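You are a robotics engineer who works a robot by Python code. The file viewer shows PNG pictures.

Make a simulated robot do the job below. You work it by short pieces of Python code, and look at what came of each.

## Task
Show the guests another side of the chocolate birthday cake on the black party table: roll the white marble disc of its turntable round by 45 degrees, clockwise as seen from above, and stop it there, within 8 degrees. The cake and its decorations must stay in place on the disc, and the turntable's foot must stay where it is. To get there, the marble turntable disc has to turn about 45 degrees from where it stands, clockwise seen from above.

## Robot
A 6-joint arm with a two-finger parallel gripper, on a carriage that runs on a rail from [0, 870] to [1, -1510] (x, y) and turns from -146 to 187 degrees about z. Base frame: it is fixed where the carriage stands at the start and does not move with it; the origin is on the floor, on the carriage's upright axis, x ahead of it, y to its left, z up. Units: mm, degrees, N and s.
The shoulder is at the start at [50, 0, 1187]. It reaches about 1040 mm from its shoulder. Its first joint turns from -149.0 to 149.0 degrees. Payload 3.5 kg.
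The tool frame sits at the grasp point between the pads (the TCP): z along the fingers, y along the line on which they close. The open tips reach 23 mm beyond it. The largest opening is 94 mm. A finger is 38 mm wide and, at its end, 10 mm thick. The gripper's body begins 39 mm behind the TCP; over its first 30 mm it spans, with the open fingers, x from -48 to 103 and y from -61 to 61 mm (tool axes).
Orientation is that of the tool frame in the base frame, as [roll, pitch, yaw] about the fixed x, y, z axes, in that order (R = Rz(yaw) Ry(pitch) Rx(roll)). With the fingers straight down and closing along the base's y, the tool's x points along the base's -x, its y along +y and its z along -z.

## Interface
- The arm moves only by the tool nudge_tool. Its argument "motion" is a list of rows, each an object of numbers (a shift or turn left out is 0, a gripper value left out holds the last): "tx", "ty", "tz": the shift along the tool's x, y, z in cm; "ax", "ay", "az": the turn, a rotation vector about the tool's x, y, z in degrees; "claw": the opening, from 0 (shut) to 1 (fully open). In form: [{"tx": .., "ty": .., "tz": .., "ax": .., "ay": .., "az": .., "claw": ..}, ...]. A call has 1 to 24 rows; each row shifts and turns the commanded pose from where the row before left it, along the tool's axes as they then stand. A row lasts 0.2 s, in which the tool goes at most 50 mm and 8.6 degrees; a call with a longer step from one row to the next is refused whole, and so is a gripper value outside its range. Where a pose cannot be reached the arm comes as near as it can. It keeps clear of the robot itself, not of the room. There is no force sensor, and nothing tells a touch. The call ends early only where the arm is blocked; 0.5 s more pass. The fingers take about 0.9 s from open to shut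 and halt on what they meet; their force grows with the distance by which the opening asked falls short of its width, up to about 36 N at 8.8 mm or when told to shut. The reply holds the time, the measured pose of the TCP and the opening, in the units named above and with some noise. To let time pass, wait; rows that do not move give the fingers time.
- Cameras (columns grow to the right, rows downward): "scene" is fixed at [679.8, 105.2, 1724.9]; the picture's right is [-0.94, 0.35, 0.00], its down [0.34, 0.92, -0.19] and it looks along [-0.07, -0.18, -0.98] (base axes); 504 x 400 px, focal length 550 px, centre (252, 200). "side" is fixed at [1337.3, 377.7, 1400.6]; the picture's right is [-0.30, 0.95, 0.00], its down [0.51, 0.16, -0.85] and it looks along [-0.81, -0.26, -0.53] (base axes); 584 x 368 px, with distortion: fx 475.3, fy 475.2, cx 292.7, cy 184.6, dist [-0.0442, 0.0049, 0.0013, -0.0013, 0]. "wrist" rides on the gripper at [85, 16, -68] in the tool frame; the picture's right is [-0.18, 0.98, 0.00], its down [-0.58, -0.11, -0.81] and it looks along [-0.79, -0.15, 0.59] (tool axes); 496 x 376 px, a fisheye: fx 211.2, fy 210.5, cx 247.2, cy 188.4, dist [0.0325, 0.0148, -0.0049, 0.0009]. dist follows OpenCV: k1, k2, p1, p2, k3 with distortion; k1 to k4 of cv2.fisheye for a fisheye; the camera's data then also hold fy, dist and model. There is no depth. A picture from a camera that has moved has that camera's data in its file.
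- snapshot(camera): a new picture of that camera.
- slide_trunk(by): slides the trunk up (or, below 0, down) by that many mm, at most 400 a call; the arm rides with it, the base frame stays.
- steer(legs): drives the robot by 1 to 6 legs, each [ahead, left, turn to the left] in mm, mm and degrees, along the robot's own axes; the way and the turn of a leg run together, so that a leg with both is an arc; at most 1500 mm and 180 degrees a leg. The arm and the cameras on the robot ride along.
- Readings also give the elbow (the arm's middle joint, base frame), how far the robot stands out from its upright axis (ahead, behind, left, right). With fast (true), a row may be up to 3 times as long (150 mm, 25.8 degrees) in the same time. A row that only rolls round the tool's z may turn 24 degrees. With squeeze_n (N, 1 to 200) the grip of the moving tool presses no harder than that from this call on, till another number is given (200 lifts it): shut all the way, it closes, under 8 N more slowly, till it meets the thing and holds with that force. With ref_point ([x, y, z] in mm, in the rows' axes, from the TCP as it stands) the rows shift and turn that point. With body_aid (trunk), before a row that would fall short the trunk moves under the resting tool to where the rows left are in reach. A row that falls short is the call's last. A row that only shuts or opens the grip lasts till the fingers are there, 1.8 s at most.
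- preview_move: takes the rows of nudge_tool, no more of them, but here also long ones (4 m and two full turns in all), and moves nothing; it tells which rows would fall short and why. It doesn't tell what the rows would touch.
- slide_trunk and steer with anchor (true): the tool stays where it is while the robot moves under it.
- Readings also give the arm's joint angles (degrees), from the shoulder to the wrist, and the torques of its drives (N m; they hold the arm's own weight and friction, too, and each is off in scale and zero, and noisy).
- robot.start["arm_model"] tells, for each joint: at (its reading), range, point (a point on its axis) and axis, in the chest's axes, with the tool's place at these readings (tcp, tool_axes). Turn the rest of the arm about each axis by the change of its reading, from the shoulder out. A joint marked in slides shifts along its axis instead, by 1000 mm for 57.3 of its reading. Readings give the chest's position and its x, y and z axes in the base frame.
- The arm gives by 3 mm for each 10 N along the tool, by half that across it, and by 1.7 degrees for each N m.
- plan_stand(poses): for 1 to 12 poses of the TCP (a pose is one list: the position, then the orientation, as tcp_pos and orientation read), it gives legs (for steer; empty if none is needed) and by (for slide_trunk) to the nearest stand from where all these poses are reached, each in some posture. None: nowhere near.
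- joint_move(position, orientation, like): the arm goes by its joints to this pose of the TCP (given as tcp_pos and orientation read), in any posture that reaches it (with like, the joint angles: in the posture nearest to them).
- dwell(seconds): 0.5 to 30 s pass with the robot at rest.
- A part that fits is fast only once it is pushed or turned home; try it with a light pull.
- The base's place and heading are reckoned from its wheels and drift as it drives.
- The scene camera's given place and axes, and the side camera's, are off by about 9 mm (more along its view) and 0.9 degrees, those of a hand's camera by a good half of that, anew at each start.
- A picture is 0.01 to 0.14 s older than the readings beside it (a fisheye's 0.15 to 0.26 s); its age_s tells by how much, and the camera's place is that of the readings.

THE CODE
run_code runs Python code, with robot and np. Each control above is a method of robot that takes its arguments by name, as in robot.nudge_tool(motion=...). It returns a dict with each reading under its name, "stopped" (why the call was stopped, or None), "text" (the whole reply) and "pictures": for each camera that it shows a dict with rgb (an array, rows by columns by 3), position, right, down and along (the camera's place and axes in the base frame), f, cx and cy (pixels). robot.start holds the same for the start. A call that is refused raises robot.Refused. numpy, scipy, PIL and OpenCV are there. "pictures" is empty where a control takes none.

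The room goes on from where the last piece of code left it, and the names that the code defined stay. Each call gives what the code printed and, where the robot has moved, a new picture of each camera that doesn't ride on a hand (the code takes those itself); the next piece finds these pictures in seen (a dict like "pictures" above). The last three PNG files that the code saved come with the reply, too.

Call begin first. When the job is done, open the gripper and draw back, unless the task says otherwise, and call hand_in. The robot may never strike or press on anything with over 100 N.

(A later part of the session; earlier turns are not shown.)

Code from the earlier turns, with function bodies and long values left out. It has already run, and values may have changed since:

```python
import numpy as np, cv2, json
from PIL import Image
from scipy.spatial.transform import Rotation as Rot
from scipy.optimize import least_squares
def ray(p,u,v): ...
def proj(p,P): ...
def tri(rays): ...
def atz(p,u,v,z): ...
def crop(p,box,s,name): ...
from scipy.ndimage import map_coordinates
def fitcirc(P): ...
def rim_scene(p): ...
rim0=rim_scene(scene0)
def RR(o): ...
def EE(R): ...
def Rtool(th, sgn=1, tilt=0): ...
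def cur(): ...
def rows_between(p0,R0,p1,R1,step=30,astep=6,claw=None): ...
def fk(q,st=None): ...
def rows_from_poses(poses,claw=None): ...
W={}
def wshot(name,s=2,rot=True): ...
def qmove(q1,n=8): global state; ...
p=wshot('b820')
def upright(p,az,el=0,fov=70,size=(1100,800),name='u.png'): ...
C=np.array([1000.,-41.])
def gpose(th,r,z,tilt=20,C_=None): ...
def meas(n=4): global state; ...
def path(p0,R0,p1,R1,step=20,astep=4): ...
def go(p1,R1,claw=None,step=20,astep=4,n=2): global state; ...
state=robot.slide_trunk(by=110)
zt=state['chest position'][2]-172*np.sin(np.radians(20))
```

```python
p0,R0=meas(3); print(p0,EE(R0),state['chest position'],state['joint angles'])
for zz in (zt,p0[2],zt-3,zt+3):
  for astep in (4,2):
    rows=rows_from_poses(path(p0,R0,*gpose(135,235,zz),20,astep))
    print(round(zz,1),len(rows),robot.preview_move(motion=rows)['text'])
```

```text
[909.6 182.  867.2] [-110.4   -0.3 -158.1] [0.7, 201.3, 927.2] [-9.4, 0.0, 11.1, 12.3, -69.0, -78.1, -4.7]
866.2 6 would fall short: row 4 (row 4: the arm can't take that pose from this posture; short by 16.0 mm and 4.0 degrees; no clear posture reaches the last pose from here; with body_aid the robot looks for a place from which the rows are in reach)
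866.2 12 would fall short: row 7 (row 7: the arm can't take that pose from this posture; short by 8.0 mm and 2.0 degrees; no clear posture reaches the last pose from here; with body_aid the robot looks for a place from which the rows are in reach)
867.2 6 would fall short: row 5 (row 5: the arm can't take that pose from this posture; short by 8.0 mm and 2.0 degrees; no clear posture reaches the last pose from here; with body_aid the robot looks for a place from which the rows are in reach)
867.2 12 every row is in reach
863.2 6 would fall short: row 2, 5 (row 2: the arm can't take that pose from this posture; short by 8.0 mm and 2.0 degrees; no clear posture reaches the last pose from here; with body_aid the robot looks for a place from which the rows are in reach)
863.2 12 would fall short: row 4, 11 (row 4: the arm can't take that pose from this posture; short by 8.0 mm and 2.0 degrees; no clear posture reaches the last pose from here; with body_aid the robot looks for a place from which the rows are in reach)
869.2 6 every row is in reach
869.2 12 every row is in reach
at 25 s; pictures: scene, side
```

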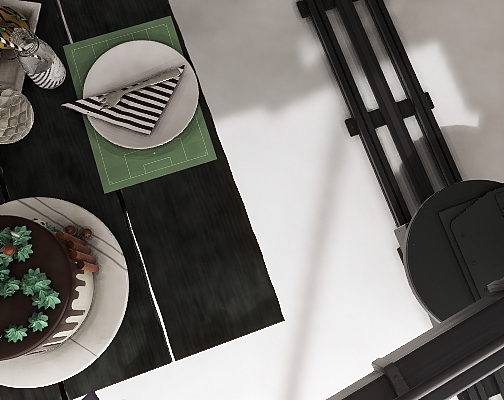

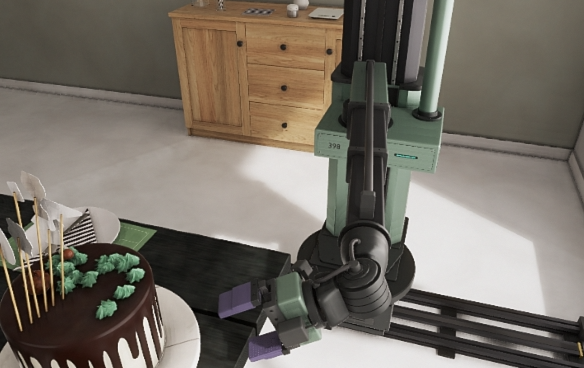

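```python
for zz in (868,870,871,872,875):
    rows=rows_from_poses(path(p0,R0,*gpose(135,235,zz),20,2))
    print(round(zz,1),len(rows),robot.preview_move(motion=rows)['text'][:60])
zt=868.6
if go(*gpose(135,235,zt),astep=2):
    robot.dwell(seconds=0.5); wshot('t135')
    if go(*gpose(155,225,zt),astep=2):
        robot.dwell(seconds=0.5); wshot('t155')
```

```text
868 12 every row is in reach
870 12 every row is in reach
871 12 every row is in reach
872 12 every row is in reach
875 12 would fall short: row 10 (row 10: the arm can't take that po
[834.0, 125.6, 868.6] [-109.9, 0.2, -135.0] [-3.4, 0.0, 7.2, 8.3, -64.0, -51.2, -16.9] 94.0 None
[795.1, 52.9, 869.1] [-110.0, -0.1, -115.0] [7.4, 0.0, 5.3, 6.4, -39.4, -26.3, -47.6] 94.0 None
at 33 s; pictures: scene, side, w_t135.png, w_t155.png
```

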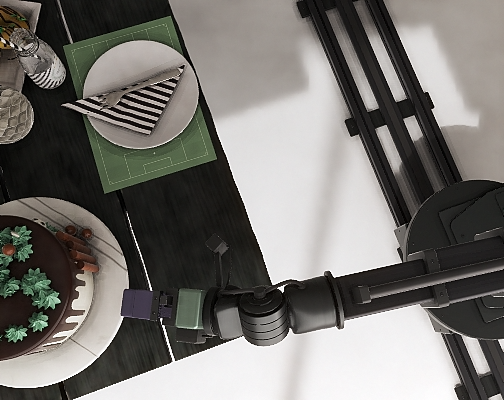

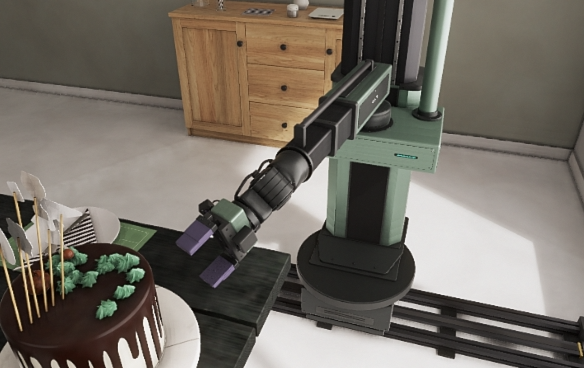

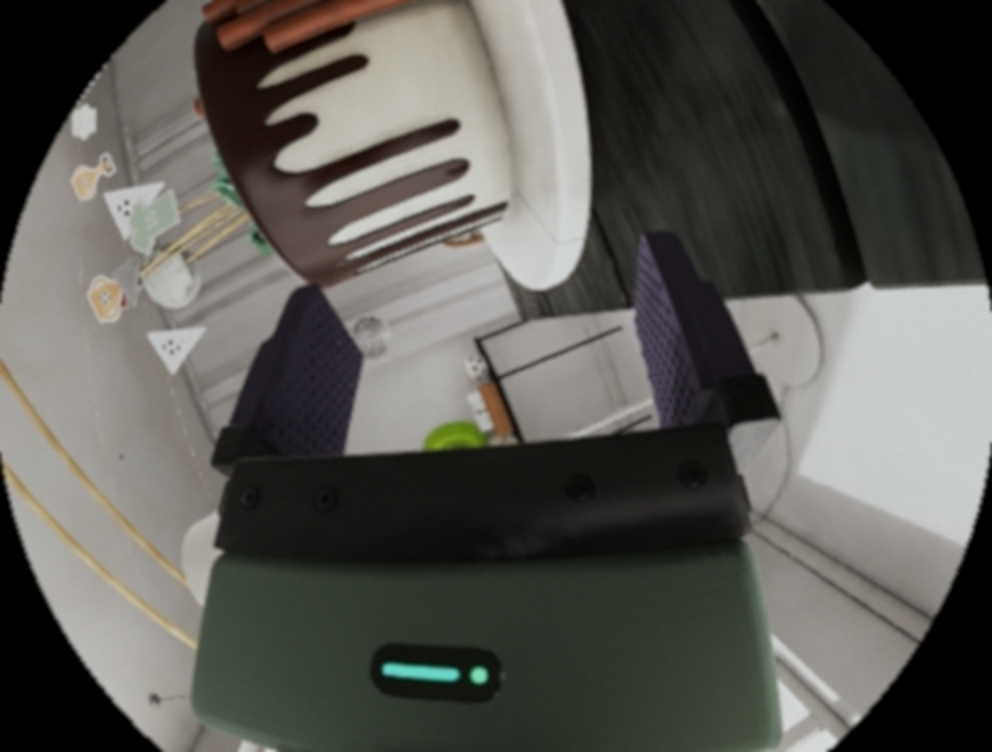

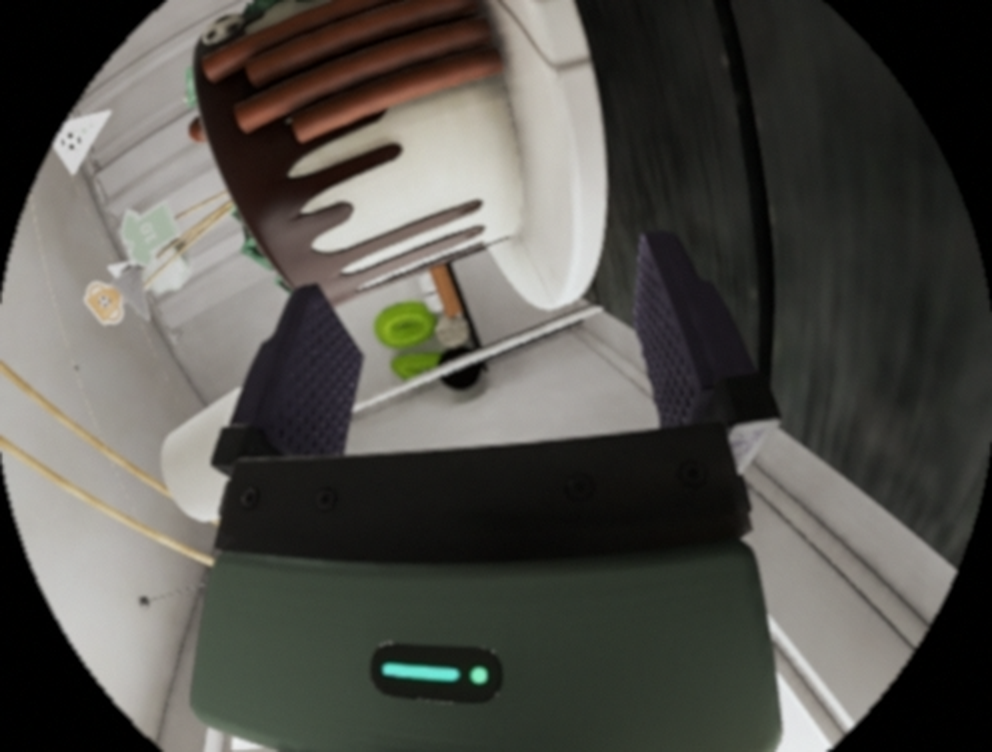

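```python
scene1=seen['scene']; side1=seen['side']
pT,RT=meas(3); print(pT,EE(RT))
def circ(c,R,z,n=720):
    a=np.linspace(0,2*np.pi,n); return np.c_[c[0]+R*np.cos(a),c[1]+R*np.sin(a),np.full(n,z)]
def overlay(p,curves,pts=(),s=3,box=None):
    im=cv2.resize(p['rgb'],None,fx=s,fy=s,interpolation=cv2.INTER_CUBIC)
    cols=[(255,0,0),(0,160,255),(0,255,0),(255,255,0)]
    for i,cu in enumerate(curves):
        for u,v in proj(p,cu)[::3]:
            cv2.circle(im,(int(round((u+.5)*s-.5)),int(round((v+.5)*s-.5))),1,cols[i%4],-1)
    for u,v in pts: cv2.circle(im,(int(round((u+.5)*s-.5)),int(round((v+.5)*s-.5))),3,(255,0,255),1)
    if box: im=im[box[1]*s:box[3]*s,box[0]*s:box[2]*s]
    return im
tips=np.array([[19,-47,23],[-19,-47,23],[19,47,23],[-19,47,23],[19,57,23],[19,-57,23],[-19,-57,23],[-19,57,23]],float)
tp=(RT@tips.T).T+pT
ims=[]
for k in ['b820','t112','t135','t155']:
    ims.append(overlay(W[k],[circ([1004,-43],154,817),circ([1004,-43],154,800)],proj(W['t155'],tp),3,(130,0,350,200)))
Image.fromarray(np.vstack([np.hstack(ims[:2]),np.hstack(ims[2:])])).save('a.png')
Image.fromarray(overlay(scene1,[circ([1004,-43],154,817)],proj(scene1,tp),6,(60,230,260,370))).save('b.png')
Image.fromarray(overlay(side1,[circ([1004,-43],154,817)],proj(side1,tp),6,(130,190,300,368))).save('c.png')
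```

```text
[795.1  53.1 869.1] [-110.1   -0.1 -115. ]
at 35 s; pictures: scene, side, a.png, b.png, c.png
```

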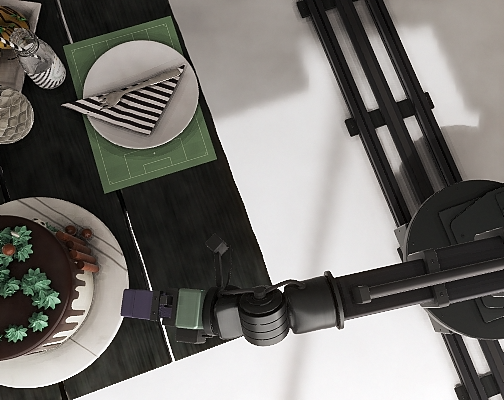

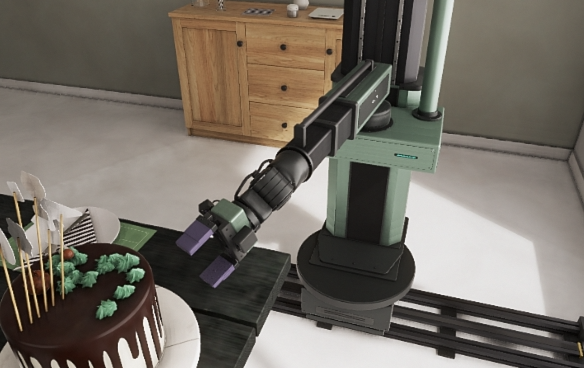

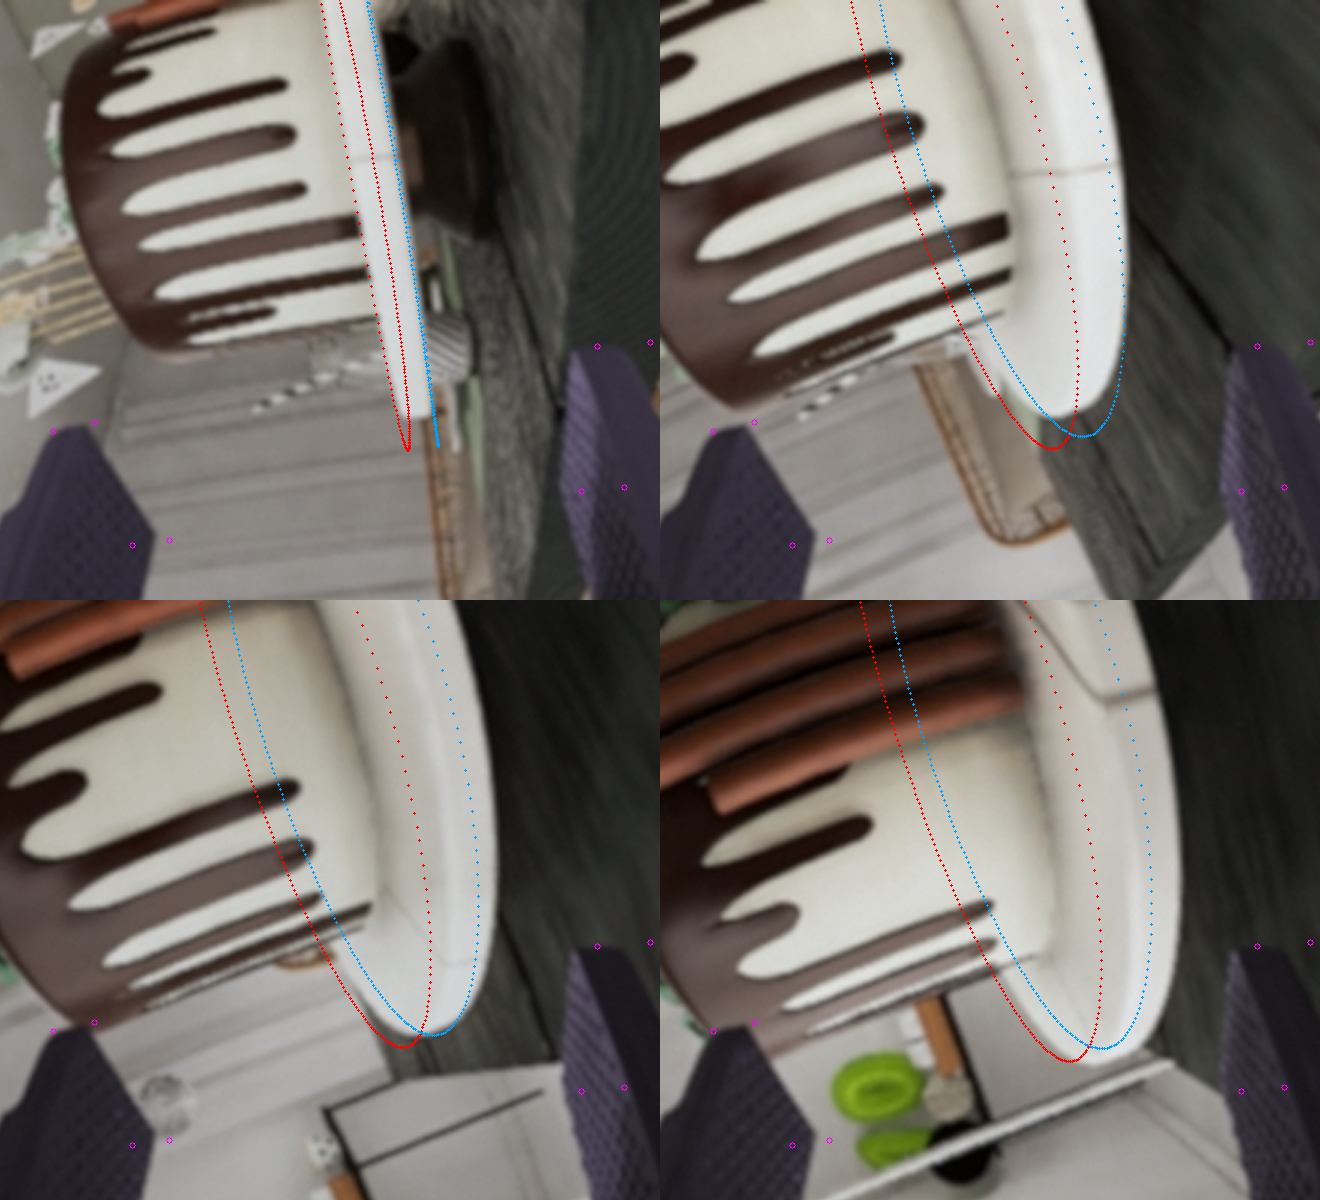

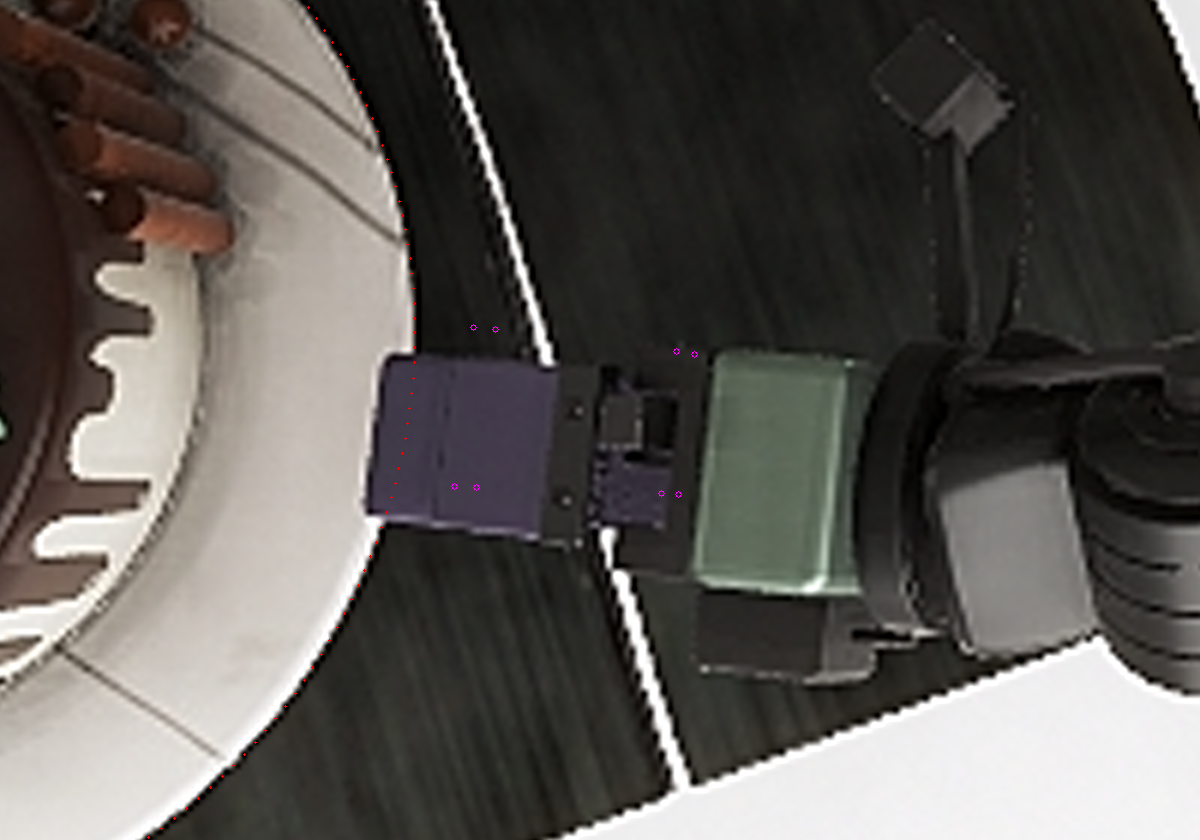

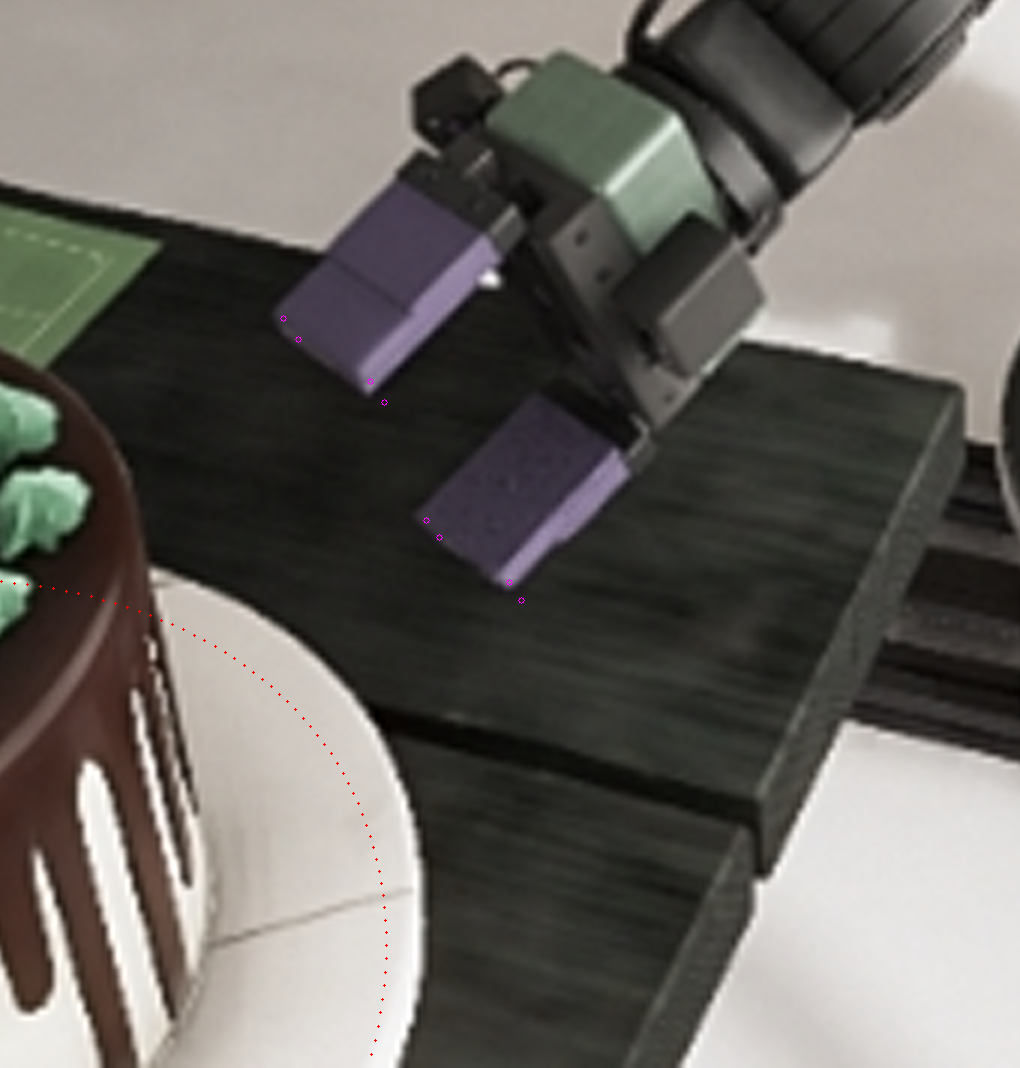

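```python
def px(u,v,s,off): return np.array([off[0]+(u+.5)/s-.5,off[1]+(v+.5)/s-.5])
obs_scene=[((19,-57,23),px(383,356,6,(60,230))),((-19,-57,23),px(365,512,6,(60,230)))]
obs_side=[((19,-57,23),px(273,315,6,(130,190))),((-19,-57,23),px(362,383,6,(130,190))),((19,47,23),px(415,515,6,(130,190))),((-19,47,23),px(500,578,6,(130,190)))]
obs_wr=[((19,-47,23),px(82,426,3,(130,0))),((-19,-47,23),px(155,533,3,(130,0))),((19,47,23),px(572,350,3,(130,0))),((-19,47,23),px(560,482,3,(130,0)))]
def lin(p): return (p['rgb'].astype(float)/255).mean(2)
def edge_row(p,v,u0,u1,sign=-1):
    g=lin(p); uu=np.arange(u0,u1,0.1); s=map_coordinates(g,[np.full_like(uu,v),uu],order=3)
    d=np.convolve(np.gradient(s),np.ones(11),'same')*sign; d[:8]=0; d[-8:]=0; return uu[np.argmax(d)]
def edge_col(p,u,v0,v1,sign=-1):
    g=lin(p); vv=np.arange(v0,v1,0.1); s=map_coordinates(g,[vv,np.full_like(vv,u)],order=3)
    d=np.convolve(np.gradient(s),np.ones(11),'same')*sign; d[:8]=0; d[-8:]=0; return vv[np.argmax(d)]
E={}
E['t112']=[(edge_row(W['t112'],v,262,296),v) for v in range(4,128,6)]
E['t135']=[(edge_row(W['t135'],v,275,305),v) for v in range(4,136,6)]
E['t155']=[(edge_row(W['t155'],v,280,312),v) for v in range(4,142,6)]
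E['b890']=[(edge_row(W['b890'],v,318,340),v) for v in range(10,110,6)]
E['h890']=[(edge_row(W['h890'],v,312,340),v) for v in range(10,76,6)]
E['h1000']=[(edge_row(W['h1000'],v,380,432),v) for v in range(24,76,6)]
E['b820']=[(edge_row(W['b820'],v,252+v*.12,262+v*.15),v) for v in range(26,76,6)]
# silhouette tips
Tip={'t112':(264,edge_col(W['t112'],264,132,144)),'t135':(271,edge_col(W['t135'],271,138,150)),'b820':(268,edge_col(W['b820'],268,132,145)),'h890':(311,edge_col(W['h890'],311,80,94)),'h1000':(373,edge_col(W['h1000'],373,78,92)),'b890':(312,edge_col(W['b890'],312,128,140))}
top820=[(edge_row(W['b820'],v,246,258,1),v) for v in (75,76,77)]+[(edge_row(W['b820'],v,250,260,1),v) for v in (90,91)]
print(Tip,top820)
sideE=[(edge_row(side1,v,175,215),v) for v in range(300,366,5)]+[(u,edge_col(side1,u,278,305,1)) for u in range(160,182,4)]
Rc=RT.T@np.c_[W['t155']['right'],W['t155']['down'],W['t155']['along']]
def adj(p,d):
    A=np.c_[p['right'],p['down'],p['along']]; q=dict(p)
    q['position']=np.array(p['position'])+A@d[:3]; B=A@Rot.from_rotvec(np.radians(d[3:6])).as_matrix()
    q['right'],q['down'],q['along']=B.T; return q
def cdist(p,cu,pts):
    uv=proj(p,cu); pts=np.array(pts,float); out=[]
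    for q in pts:
        i=np.argmin(((uv-q)**2).sum(1)); i=min(max(i,1),len(uv)-2); t=uv[i+1]-uv[i-1]; t/=np.linalg.norm(t)
        out.append((q-uv[i])@np.array([-t[1],t[0]]))
    return np.array(out)
def nearhalf(p,c,R,z):
    d=np.array(p['position'][:2])-c; a0=np.arctan2(d[1],d[0]); h=np.arccos(R/np.linalg.norm(d))+.25
    a=np.linspace(a0-h,a0+h,500); return np.c_[c[0]+R*np.cos(a),c[1]+R*np.sin(a),np.full(500,z)]
def res(x,verbose=False):
    c=x[:2];R,zt_,zb=x[2:5];dw=x[5:11];ds=x[11:17];dd=x[17:23]; out={}
    for k in E: 
        p=adj(W[k],dw); out['E'+k]=cdist(p,nearhalf(p,c,R,zb),E[k])/1.5
    for k in Tip:
        p=adj(W[k],dw); uv=np.vstack([proj(p,circ(c,R,z,1440)) for z in (zt_,zb)])
        out['T'+k]=np.array([Tip[k][1]-uv[:,1].max()])/0.7
    p=adj(W['b820'],dw); out['top']=cdist(p,nearhalf(p,c,R,zt_),top820)/1
    p=adj(scene1,ds); out['sc']=cdist(p,circ(c,R,zt_),rim0)/2
    out['scf']=np.concatenate([(proj(p,pT+RT@np.array(t))[0]-o) for t,o in obs_scene])/0.7
    p=adj(side1,dd); out['sd']=cdist(p,circ(c,R,zt_),sideE)/2
    out['sdf']=np.concatenate([(proj(p,pT+RT@np.array(t))[0]-o) for t,o in obs_side])/1.0
    p=adj(W['t155'],dw); out['wf']=np.concatenate([(proj(p,pT+RT@np.array(t))[0]-o) for t,o in obs_wr])/2
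    out['pw']=dw/np.array([3,3,4,.4,.4,.4]); out['ps']=ds/np.array([7,7,12,.7,.7,.7]); out['pd']=dd/np.array([7,7,12,.7,.7,.7])
    if verbose:
        for k,v in out.items(): print(k,v)
    return np.concatenate(list(out.values()))
x0=np.r_[984,-42,153,817,799,np.zeros(18)]
sol=least_squares(res,x0,loss='soft_l1',diff_step=None,x_scale=1); X=sol.x
res(X,True); print(X[:5],X[5:11],X[11:17],X[17:]); print(np.sqrt(np.diag(np.linalg.inv(sol.jac.T@sol.jac)))[:11])
ims=[]
for k in ['b820','t112','t135','t155']:
    ims.append(overlay(adj(W[k],X[5:11]),[circ(X[:2],X[2],X[3]),circ(X[:2],X[2],X[4])],proj(adj(W['t155'],X[5:11]),tp),3,(130,0,350,200)))
Image.fromarray(np.vstack([np.hstack(ims[:2]),np.hstack(ims[2:])])).save('a.png')
```

```text
{'t112': (264, np.float64(138.39999999999964)), 't135': (271, np.float64(144.69999999999962)), 'b820': (268, np.float64(138.69999999999962)), 'h890': (311, np.float64(86.59999999999962)), 'h1000': (373, np.float64(84.19999999999965)), 'b890': (312, np.float64(134.19999999999965))} [(np.float64(249.6999999999998), 75), (np.float64(249.6999999999998), 76), (np.float64(249.79999999999978), 77), (np.float64(252.09999999999988), 90), (np.float64(252.39999999999986), 91)]
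Et112 [-0.1 -0.  -0.1 -0.1 -0.1  0.1 -0.  -0.  -0.   0.1 -0.1 -0.1 -0.1 -0.1
  0.1 -0.1  0.  -0.2 -0.2 -0.1 -0.2]
Et135 [-0.1 -0.2 -0.1 -0.1 -0.   0.1 -0.   0.2  0.1 -0.   0.  -0.1  0.1  0.1
  0.1  0.   0.   0.2  0.1  0.1  0.   0.1]
Et155 [-0.2 -0.1 -0.2 -0.2 -0.2 -0.2 -0.2 -0.   0.  -0.1 -0.2 -0.2 -0.1 -0.1
  0.   0.   0.1  0.1  0.1  0.1 -0.  -0.1 -0.2]
Eb890 [ 0.1  0.1  0.1  0.1 -0.  -0.   0.  -0.   0.   0.   0.2  0.  -0.1  0.
  0.  -0.1 -0.1]
Eh890 [-0.1 -0.  -0.   0.  -0.1 -0.  -0.2 -0.1 -0.2 -0.3 -0.3]
Eh1000 [-0.2 -0.   0.  -0.  -0.1  0.   0.2  0.2  0.3]
Eb820 [0.4 0.5 0.5 0.5 0.3 0.4 0.5 0.7 0.3]
Tt112 [-0.5]
Tt135 [0.1]
Tb820 [-0.4]
Th890 [-0.5]
Th1000 [2.2]
Tb890 [-0.]
top [ 0.1 -0.1 -0.1 -0.3 -0.2]
sc [ 0.3  0.1  0.4  0.4 -0.   0.2  0.1  0.1 -0.2  0.  -0.  -0.  -0.1 -0.2
 -0.  -0.1 -0.1 -0.2 -0.2 -0.  -0.  -0.1 -0.  -0.1 -0.   0.1  0.1  0.2
  0.2  0.2  0.1  0.2  0.3  0.2  0.2  0.3  0.1 -0.   0.4  0.1  0.3  0.1
  0.1  0.1  0.2  0.1  0.1  0.1  0.1 -0.   0.2 -0.1  0.  -0.   0.  -0.2
 -0.  -0.2 -0.2 -0.1  0.  -0.2  0.1  0.2 -0.2  0.  -0.1 -0.1  0.1  0.3
  0.3]
scf [ 0.8 -1.   0.1  0.8]
sd [-0.1 -0.  -0.1 -0.2 -0.1 -0.1 -0.1 -0.1 -0.1  0.1  0.4  0.6  0.7  0.7
 -0.   0.  -0.   0.  -0.  -0. ]
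sdf [-0.   0.3 -0.2 -0.6  0.6  0.5  0.4  0.3]
wf [ 0.4 -1.   0.4  0.3 -0.8 -0.6 -0.6  1. ]
pw [ 1.3  0.3 -1.1 -0.6  0.3 -0.7]
ps [ 1.2 -0.2  1.6  0.2  0.8 -0.2]
pd [-0.4 -0.2  0.3 -0.4  0.6  0.7]
[980.4 -40.8 150.8 812.6 796.1] [ 3.9  0.8 -4.3 -0.2  0.1 -0.3] [ 8.4 -1.6 18.9  0.1  0.5 -0.2] [-2.8 -1.1  3.1 -0.3  0.4  0.5]
[1.2 1.3 1.5 1.  1.  1.  1.1 1.5 0.3 0.3 0.2]
at 35 s; pictures: a.png
```

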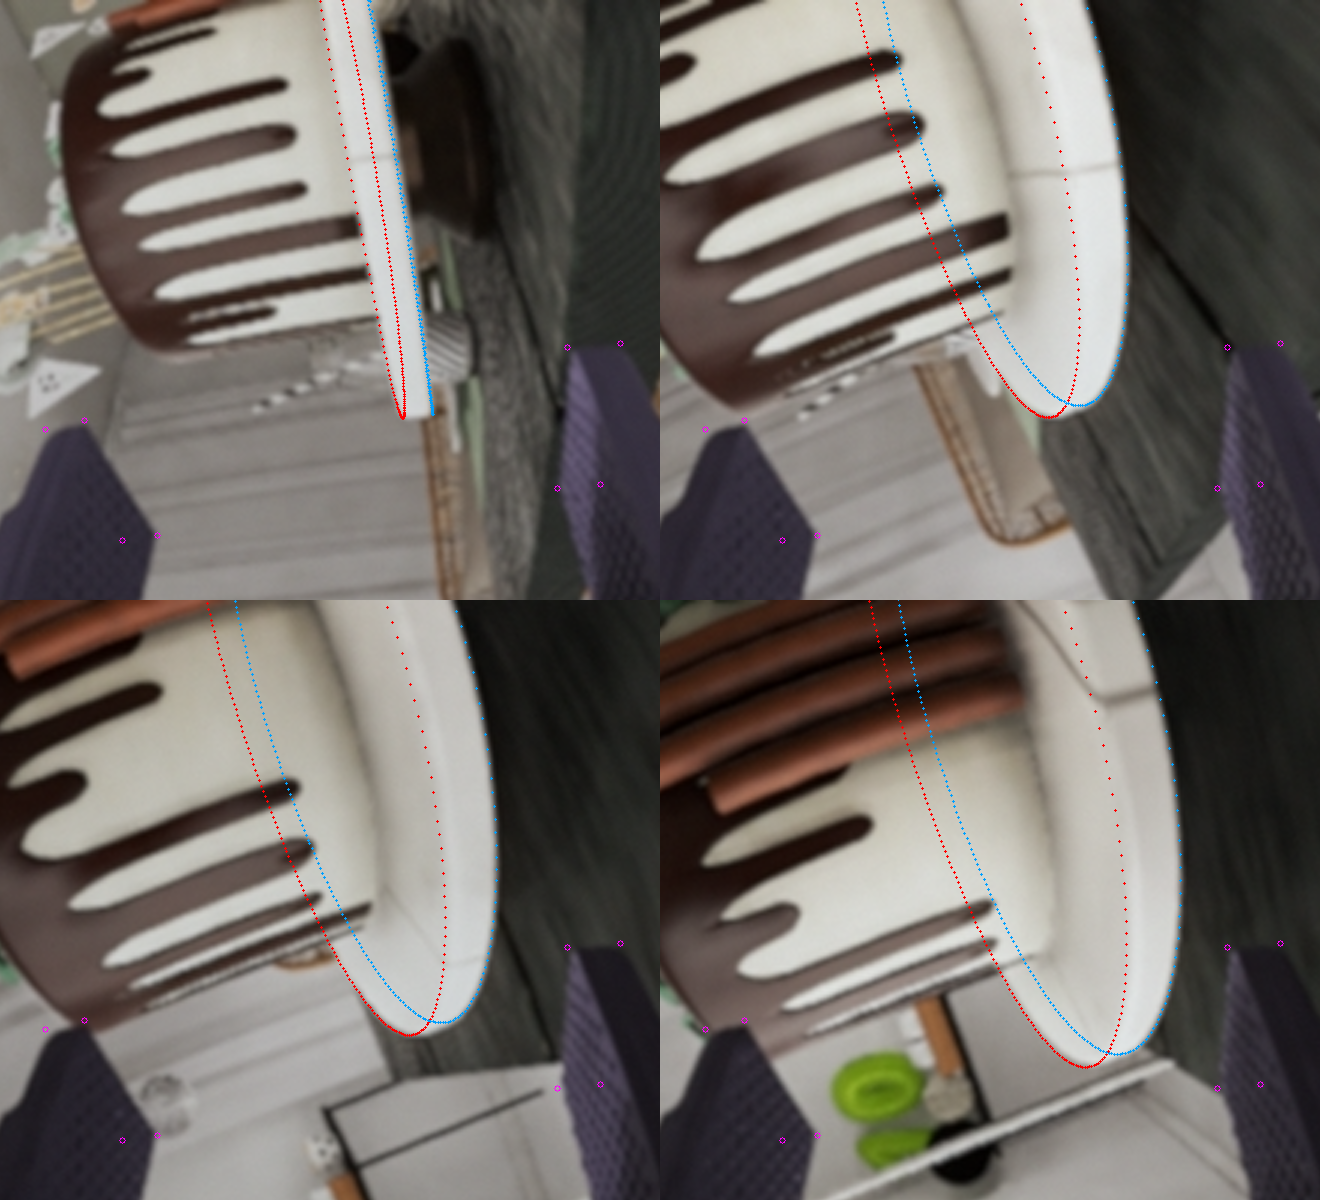

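```python
C=X[:2].copy(); RD,ZT,ZB=X[2:5]; dw,ds,dd=X[5:11],X[11:17],X[17:23]
sA,dA=adj(scene0,ds),adj(side0,dd)
print('corner',tri([ray(sA,284,320.5),ray(dA,290,255)]))
print('plank gap',tri([ray(sA,173,360),ray(dA,257,325)]))
print('mat corner',tri([ray(sA,216.5,159.5),ray(dA,156.5,230.5)]))
print('gap2',tri([ray(adj(W['b890'],dw),373,131),ray(adj(W['b820'],dw),318,137),ray(adj(W['h1000'],dw),423,103),ray(adj(W['h890'],dw),357,104)]))
for nm,(u,v) in dict(vein_a=(97,356.5),vein_b=(126.5,269.5),vein_c=(123,255),cakebase=(93.6,285),cakebase2=(70,338.5)).items():
    P=atz(sA,u,v,ZT); print(nm,P,np.degrees(np.arctan2(*(P[:2]-C)[::-1])),np.linalg.norm(P[:2]-C))
state=robot.nudge_tool(motion=[dict(claw=0.53),dict(claw=0.53),dict(claw=0.53)]); print(state['width'])
state=robot.slide_trunk(by=-57.5); print(state['text'])
print(meas(3))
p=wshot('pre')
```

```text
corner (array([617.8, 146.1, 749.4]), [0.07770618298402703, 0.07770618298404436])
plank gap (array([814.4, 144.7, 751.9]), [2.3887591549395792, 2.3887591549395446])
mat corner (array([ 631.6, -158.5,  755.1]), [0.33690085273134324, 0.33690085273128534])
gap2 (array([998.3, 145.8, 747.9]), [2.260639676853646, 1.9746146219718899, 1.738313240253207, 1.6330781029590191])
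vein_a [916.   94.  812.6] 115.54880321053604 149.37189418546384
vein_b [831.6 -19.4 812.6] 171.8405836848384 150.31008965359905
vein_c [829.8 -43.7 812.6] -178.8863607692881 150.58359725429665
cakebase [888.6 -13.9 812.6] 163.7057521150657 95.65452753652146
cakebase2 [947.8  53.2 812.6] 109.15744310066475 99.44260779174726
50.1
t: 37.3
tcp_pos: [795.7, 53.8, 812.3]
orientation: [-110.2, 0.0, -114.9]
width: 50.1
joint angles: [7.4, 0.0, 5.3, 6.4, -39.2, -26.4, -47.7]
joint torques: [0.16, 0.02, -0.29, -0.18, -0.2, 0.58, -0.05]
elbow: [549.3, 137.6, 870.8]
trunk travel left (down, up): [-395.0, 575.0]
robot x, y, heading: [1.9, 204.2, -0.5]
stands out: [834.0, 287.0, 878.0, 1923.0]
chest position: [1.3, 201.1, 871.4]
chest axes: [[1.0, -0.0035, 0.0], [0.0035, 1.0, 0.0], [0.0, 0.0, 1.0]]
(array([795.7,  53.8, 812.2]), array([[-0.4, -0.3,  0.9],
       [-0.9,  0.1, -0.4],
       [ 0. , -0.9, -0.3]]))
at 39 s; pictures: scene, side, w_pre.png
```

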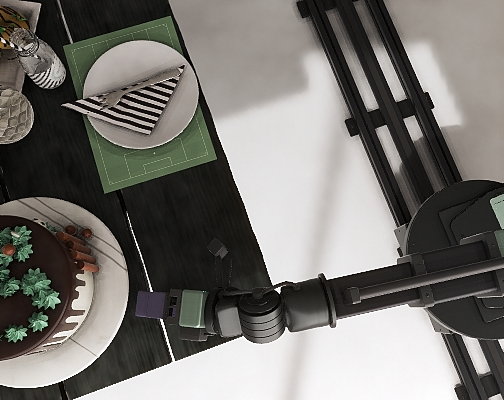

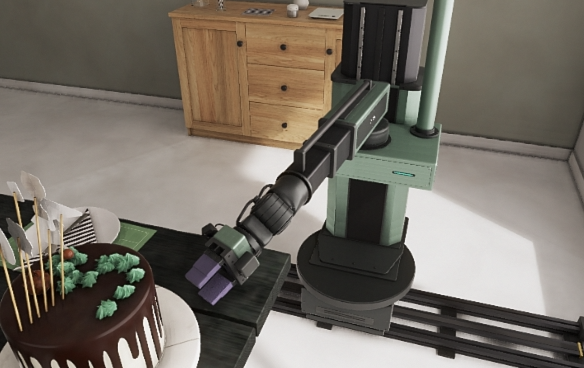

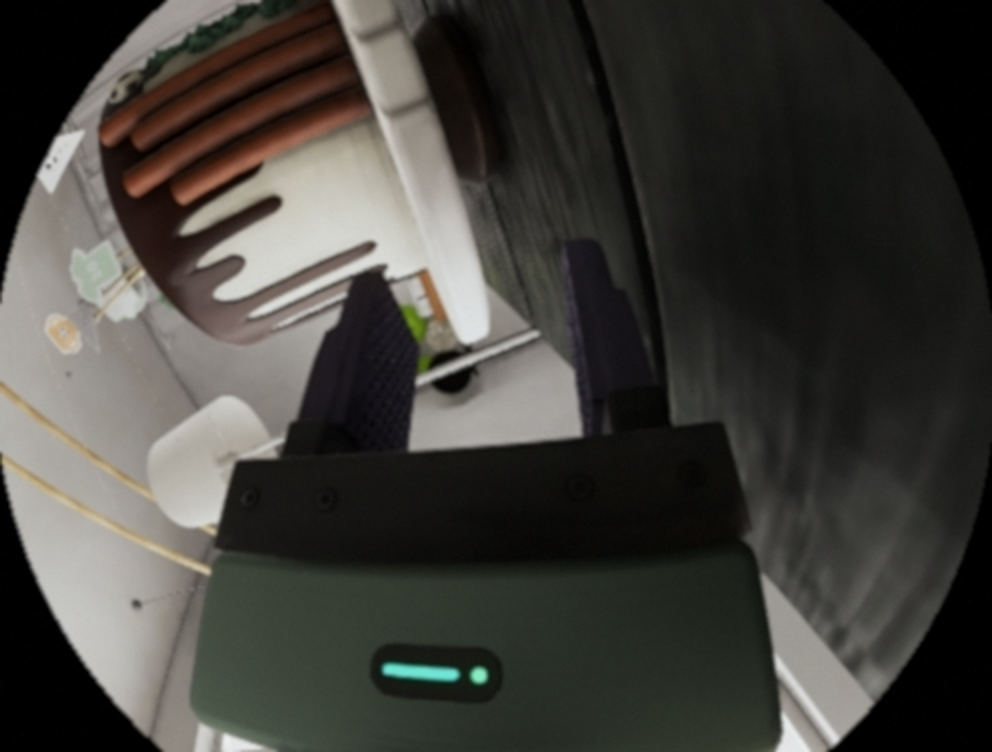

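```python
TH0=153.0
state=robot.slide_trunk(by=-1.3)
p0,R0=meas(3); print(p0,EE(R0))
zg=p0[2]+172*(-R0[2,2])-172*np.sin(np.radians(20)); print('zg',zg)
go(*gpose(TH0,161.1,zg),step=6,astep=2,n=3)
pG,RG=meas(4); print(pG,EE(RG),np.linalg.norm(pG[:2]-C),state['joint torques'])
p=wshot('in')
w=state['width']/2
tp2=(RG@np.array([[19,-w,23],[-19,-w,23],[19,w,23],[-19,w,23],[0,0,0]]).T).T+pG
Image.fromarray(overlay(adj(p,dw),[circ(C,RD,ZT),circ(C,RD,ZB)],proj(adj(p,dw),tp2),5,(130,30,350,230))).save('a.png')
```

```text
[795.8  53.5 810.1] [-110.2    0.  -114.9]
zg 810.663825575733
[837.0, 32.2, 809.6] [-109.8, 0.1, -117.0] [8.3, 0.0, 6.6, 7.7, -41.5, -26.8, -45.3] 50.1 None
[836.5  32.4 809.7] [-109.8    0.1 -117. ] 161.4128935988771 [0.03, 0.04, -0.2, -0.16, -0.29, 0.62, -0.03]
at 46 s; pictures: scene, side, w_in.png, a.png
```

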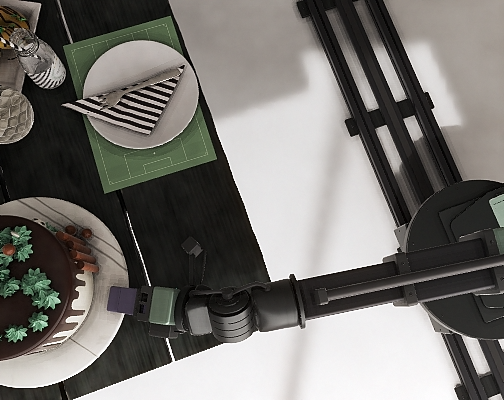

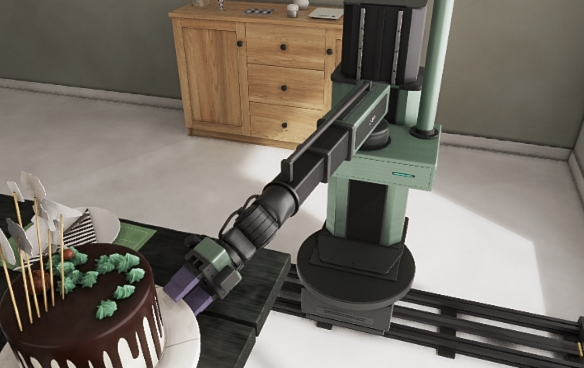

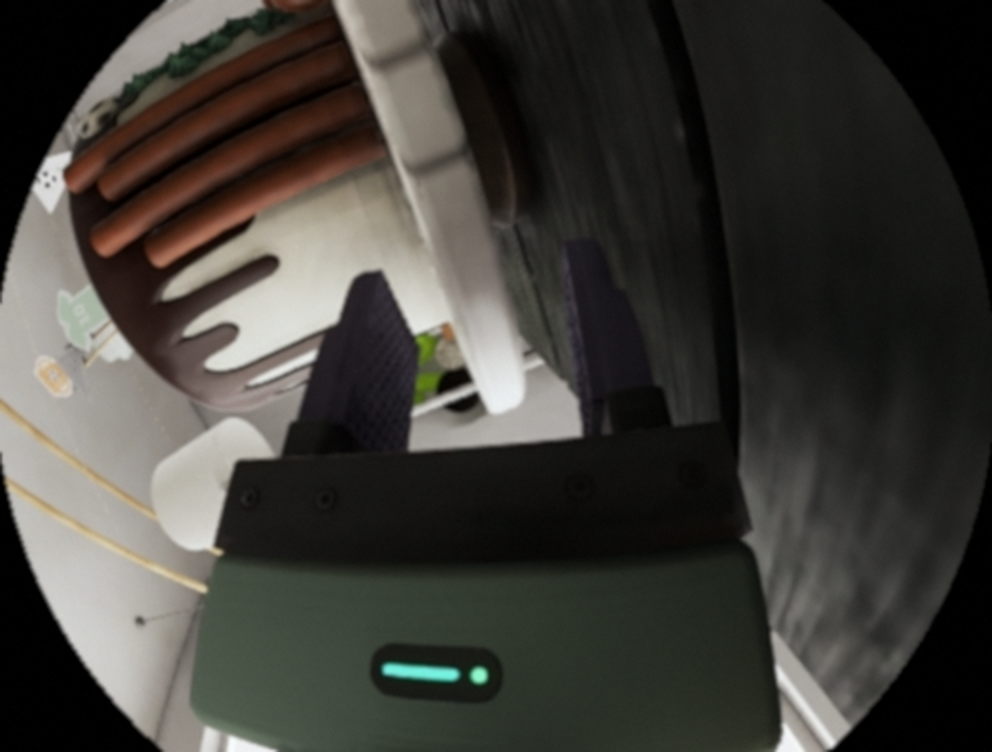

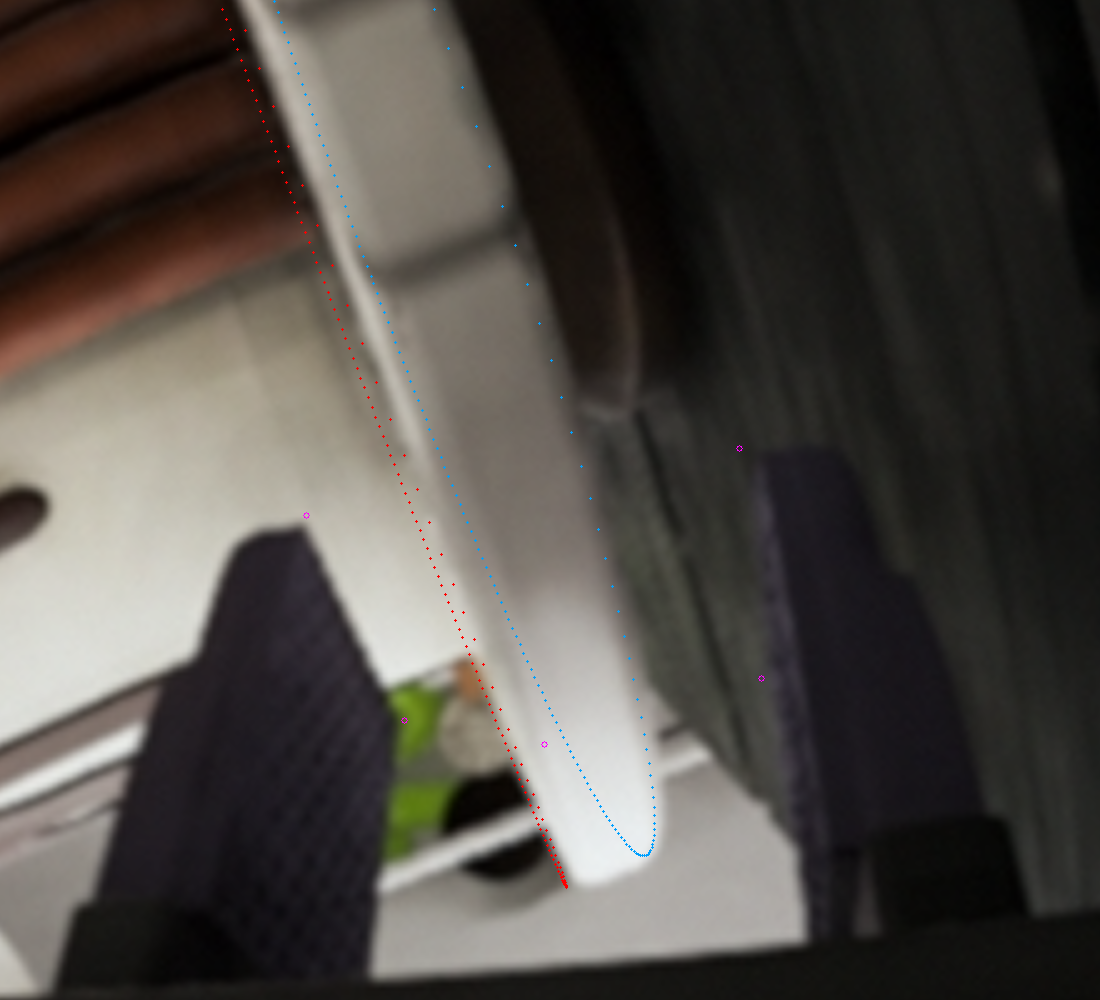

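```python
state=robot.nudge_tool(motion=[dict(claw=27/94)]*3,squeeze_n=7); print(state['width'])
T0=[]
for i in range(4):
    state=robot.dwell(seconds=0.5); T0.append(state['joint torques'])
print(np.mean(T0,0).round(2).tolist(),state['tcp_pos'],state['width'])
p=wshot('near')
im=Image.fromarray((255*(p['rgb']/255.)**0.65).astype(np.uint8)).crop((170,90,320,230)).resize((1050,980),Image.BICUBIC); im.save('a.png')
```

```text
28.4
[-0.0, 0.02, -0.05, 0.01, -0.29, 0.61, -0.01] [837.1, 32.2, 809.7] 32.3
at 52 s; pictures: scene, side, w_near.png, a.png
```

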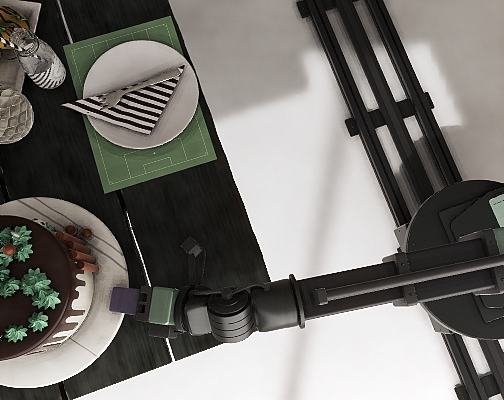

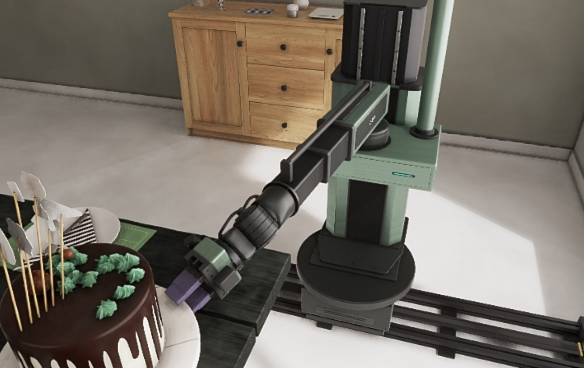

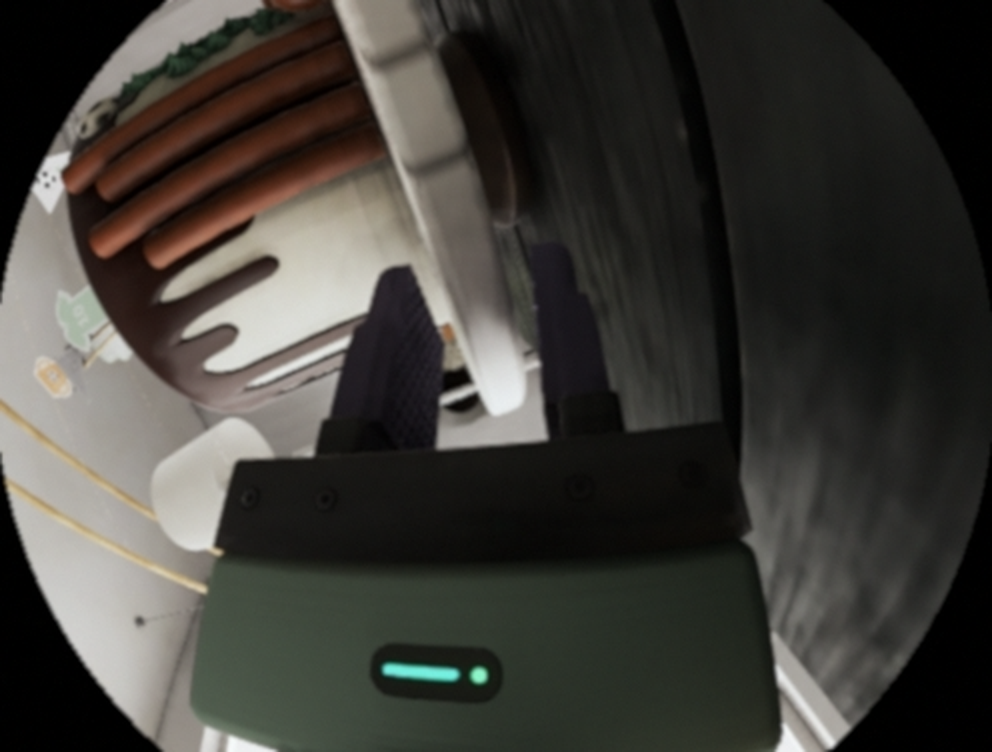

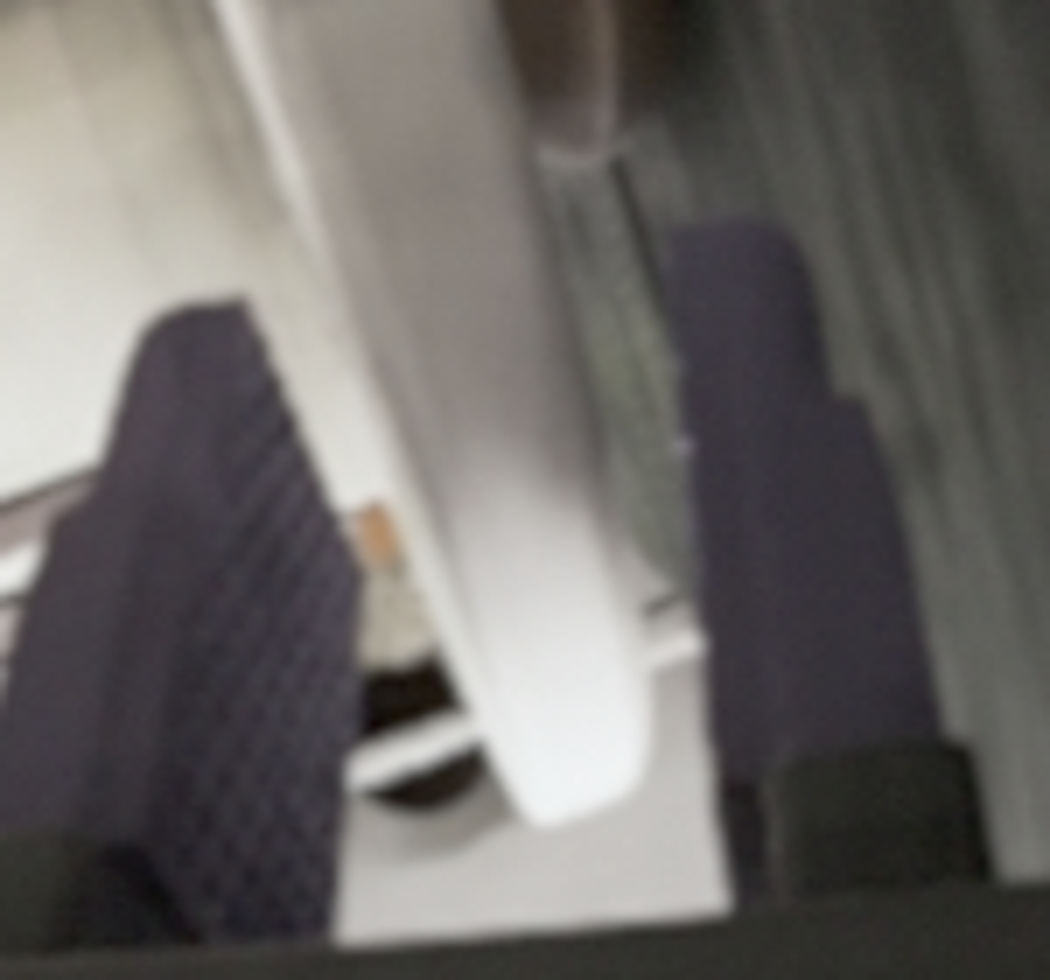

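```python
print(robot.dwell(seconds=0.5)['width'])
state=robot.nudge_tool(motion=[dict(claw=0)],squeeze_n=7); print(state['width'],state['stopped'])
T1=[];PP=[]
for i in range(5):
    state=robot.dwell(seconds=0.5); T1.append(state['joint torques']); PP.append(state['tcp_pos']+state['orientation']+[state['width']])
print(np.mean(T1,0).round(2).tolist()); print(np.array(PP))
p=wshot('grip')
im=Image.fromarray((255*(p['rgb']/255.)**0.65).astype(np.uint8)).crop((170,90,320,230)).resize((1050,980),Image.BICUBIC); im.save('a.png')
```

```text
28.3
20.5 None
[0.48, 0.02, 3.33, 3.83, -0.68, 1.46, -0.05]
[[ 836.9   32.4  809.4 -109.9    0.2 -117.1   20.5]
 [ 836.9   32.4  809.4 -109.9    0.2 -117.1   20.5]
 [ 836.9   32.4  809.4 -109.9    0.2 -117.1   20.5]
 [ 836.9   32.4  809.4 -109.9    0.2 -117.1   20.5]
 [ 836.9   32.4  809.4 -109.9    0.2 -117.1   20.5]]
at 57 s; pictures: scene, side, w_grip.png, a.png
```

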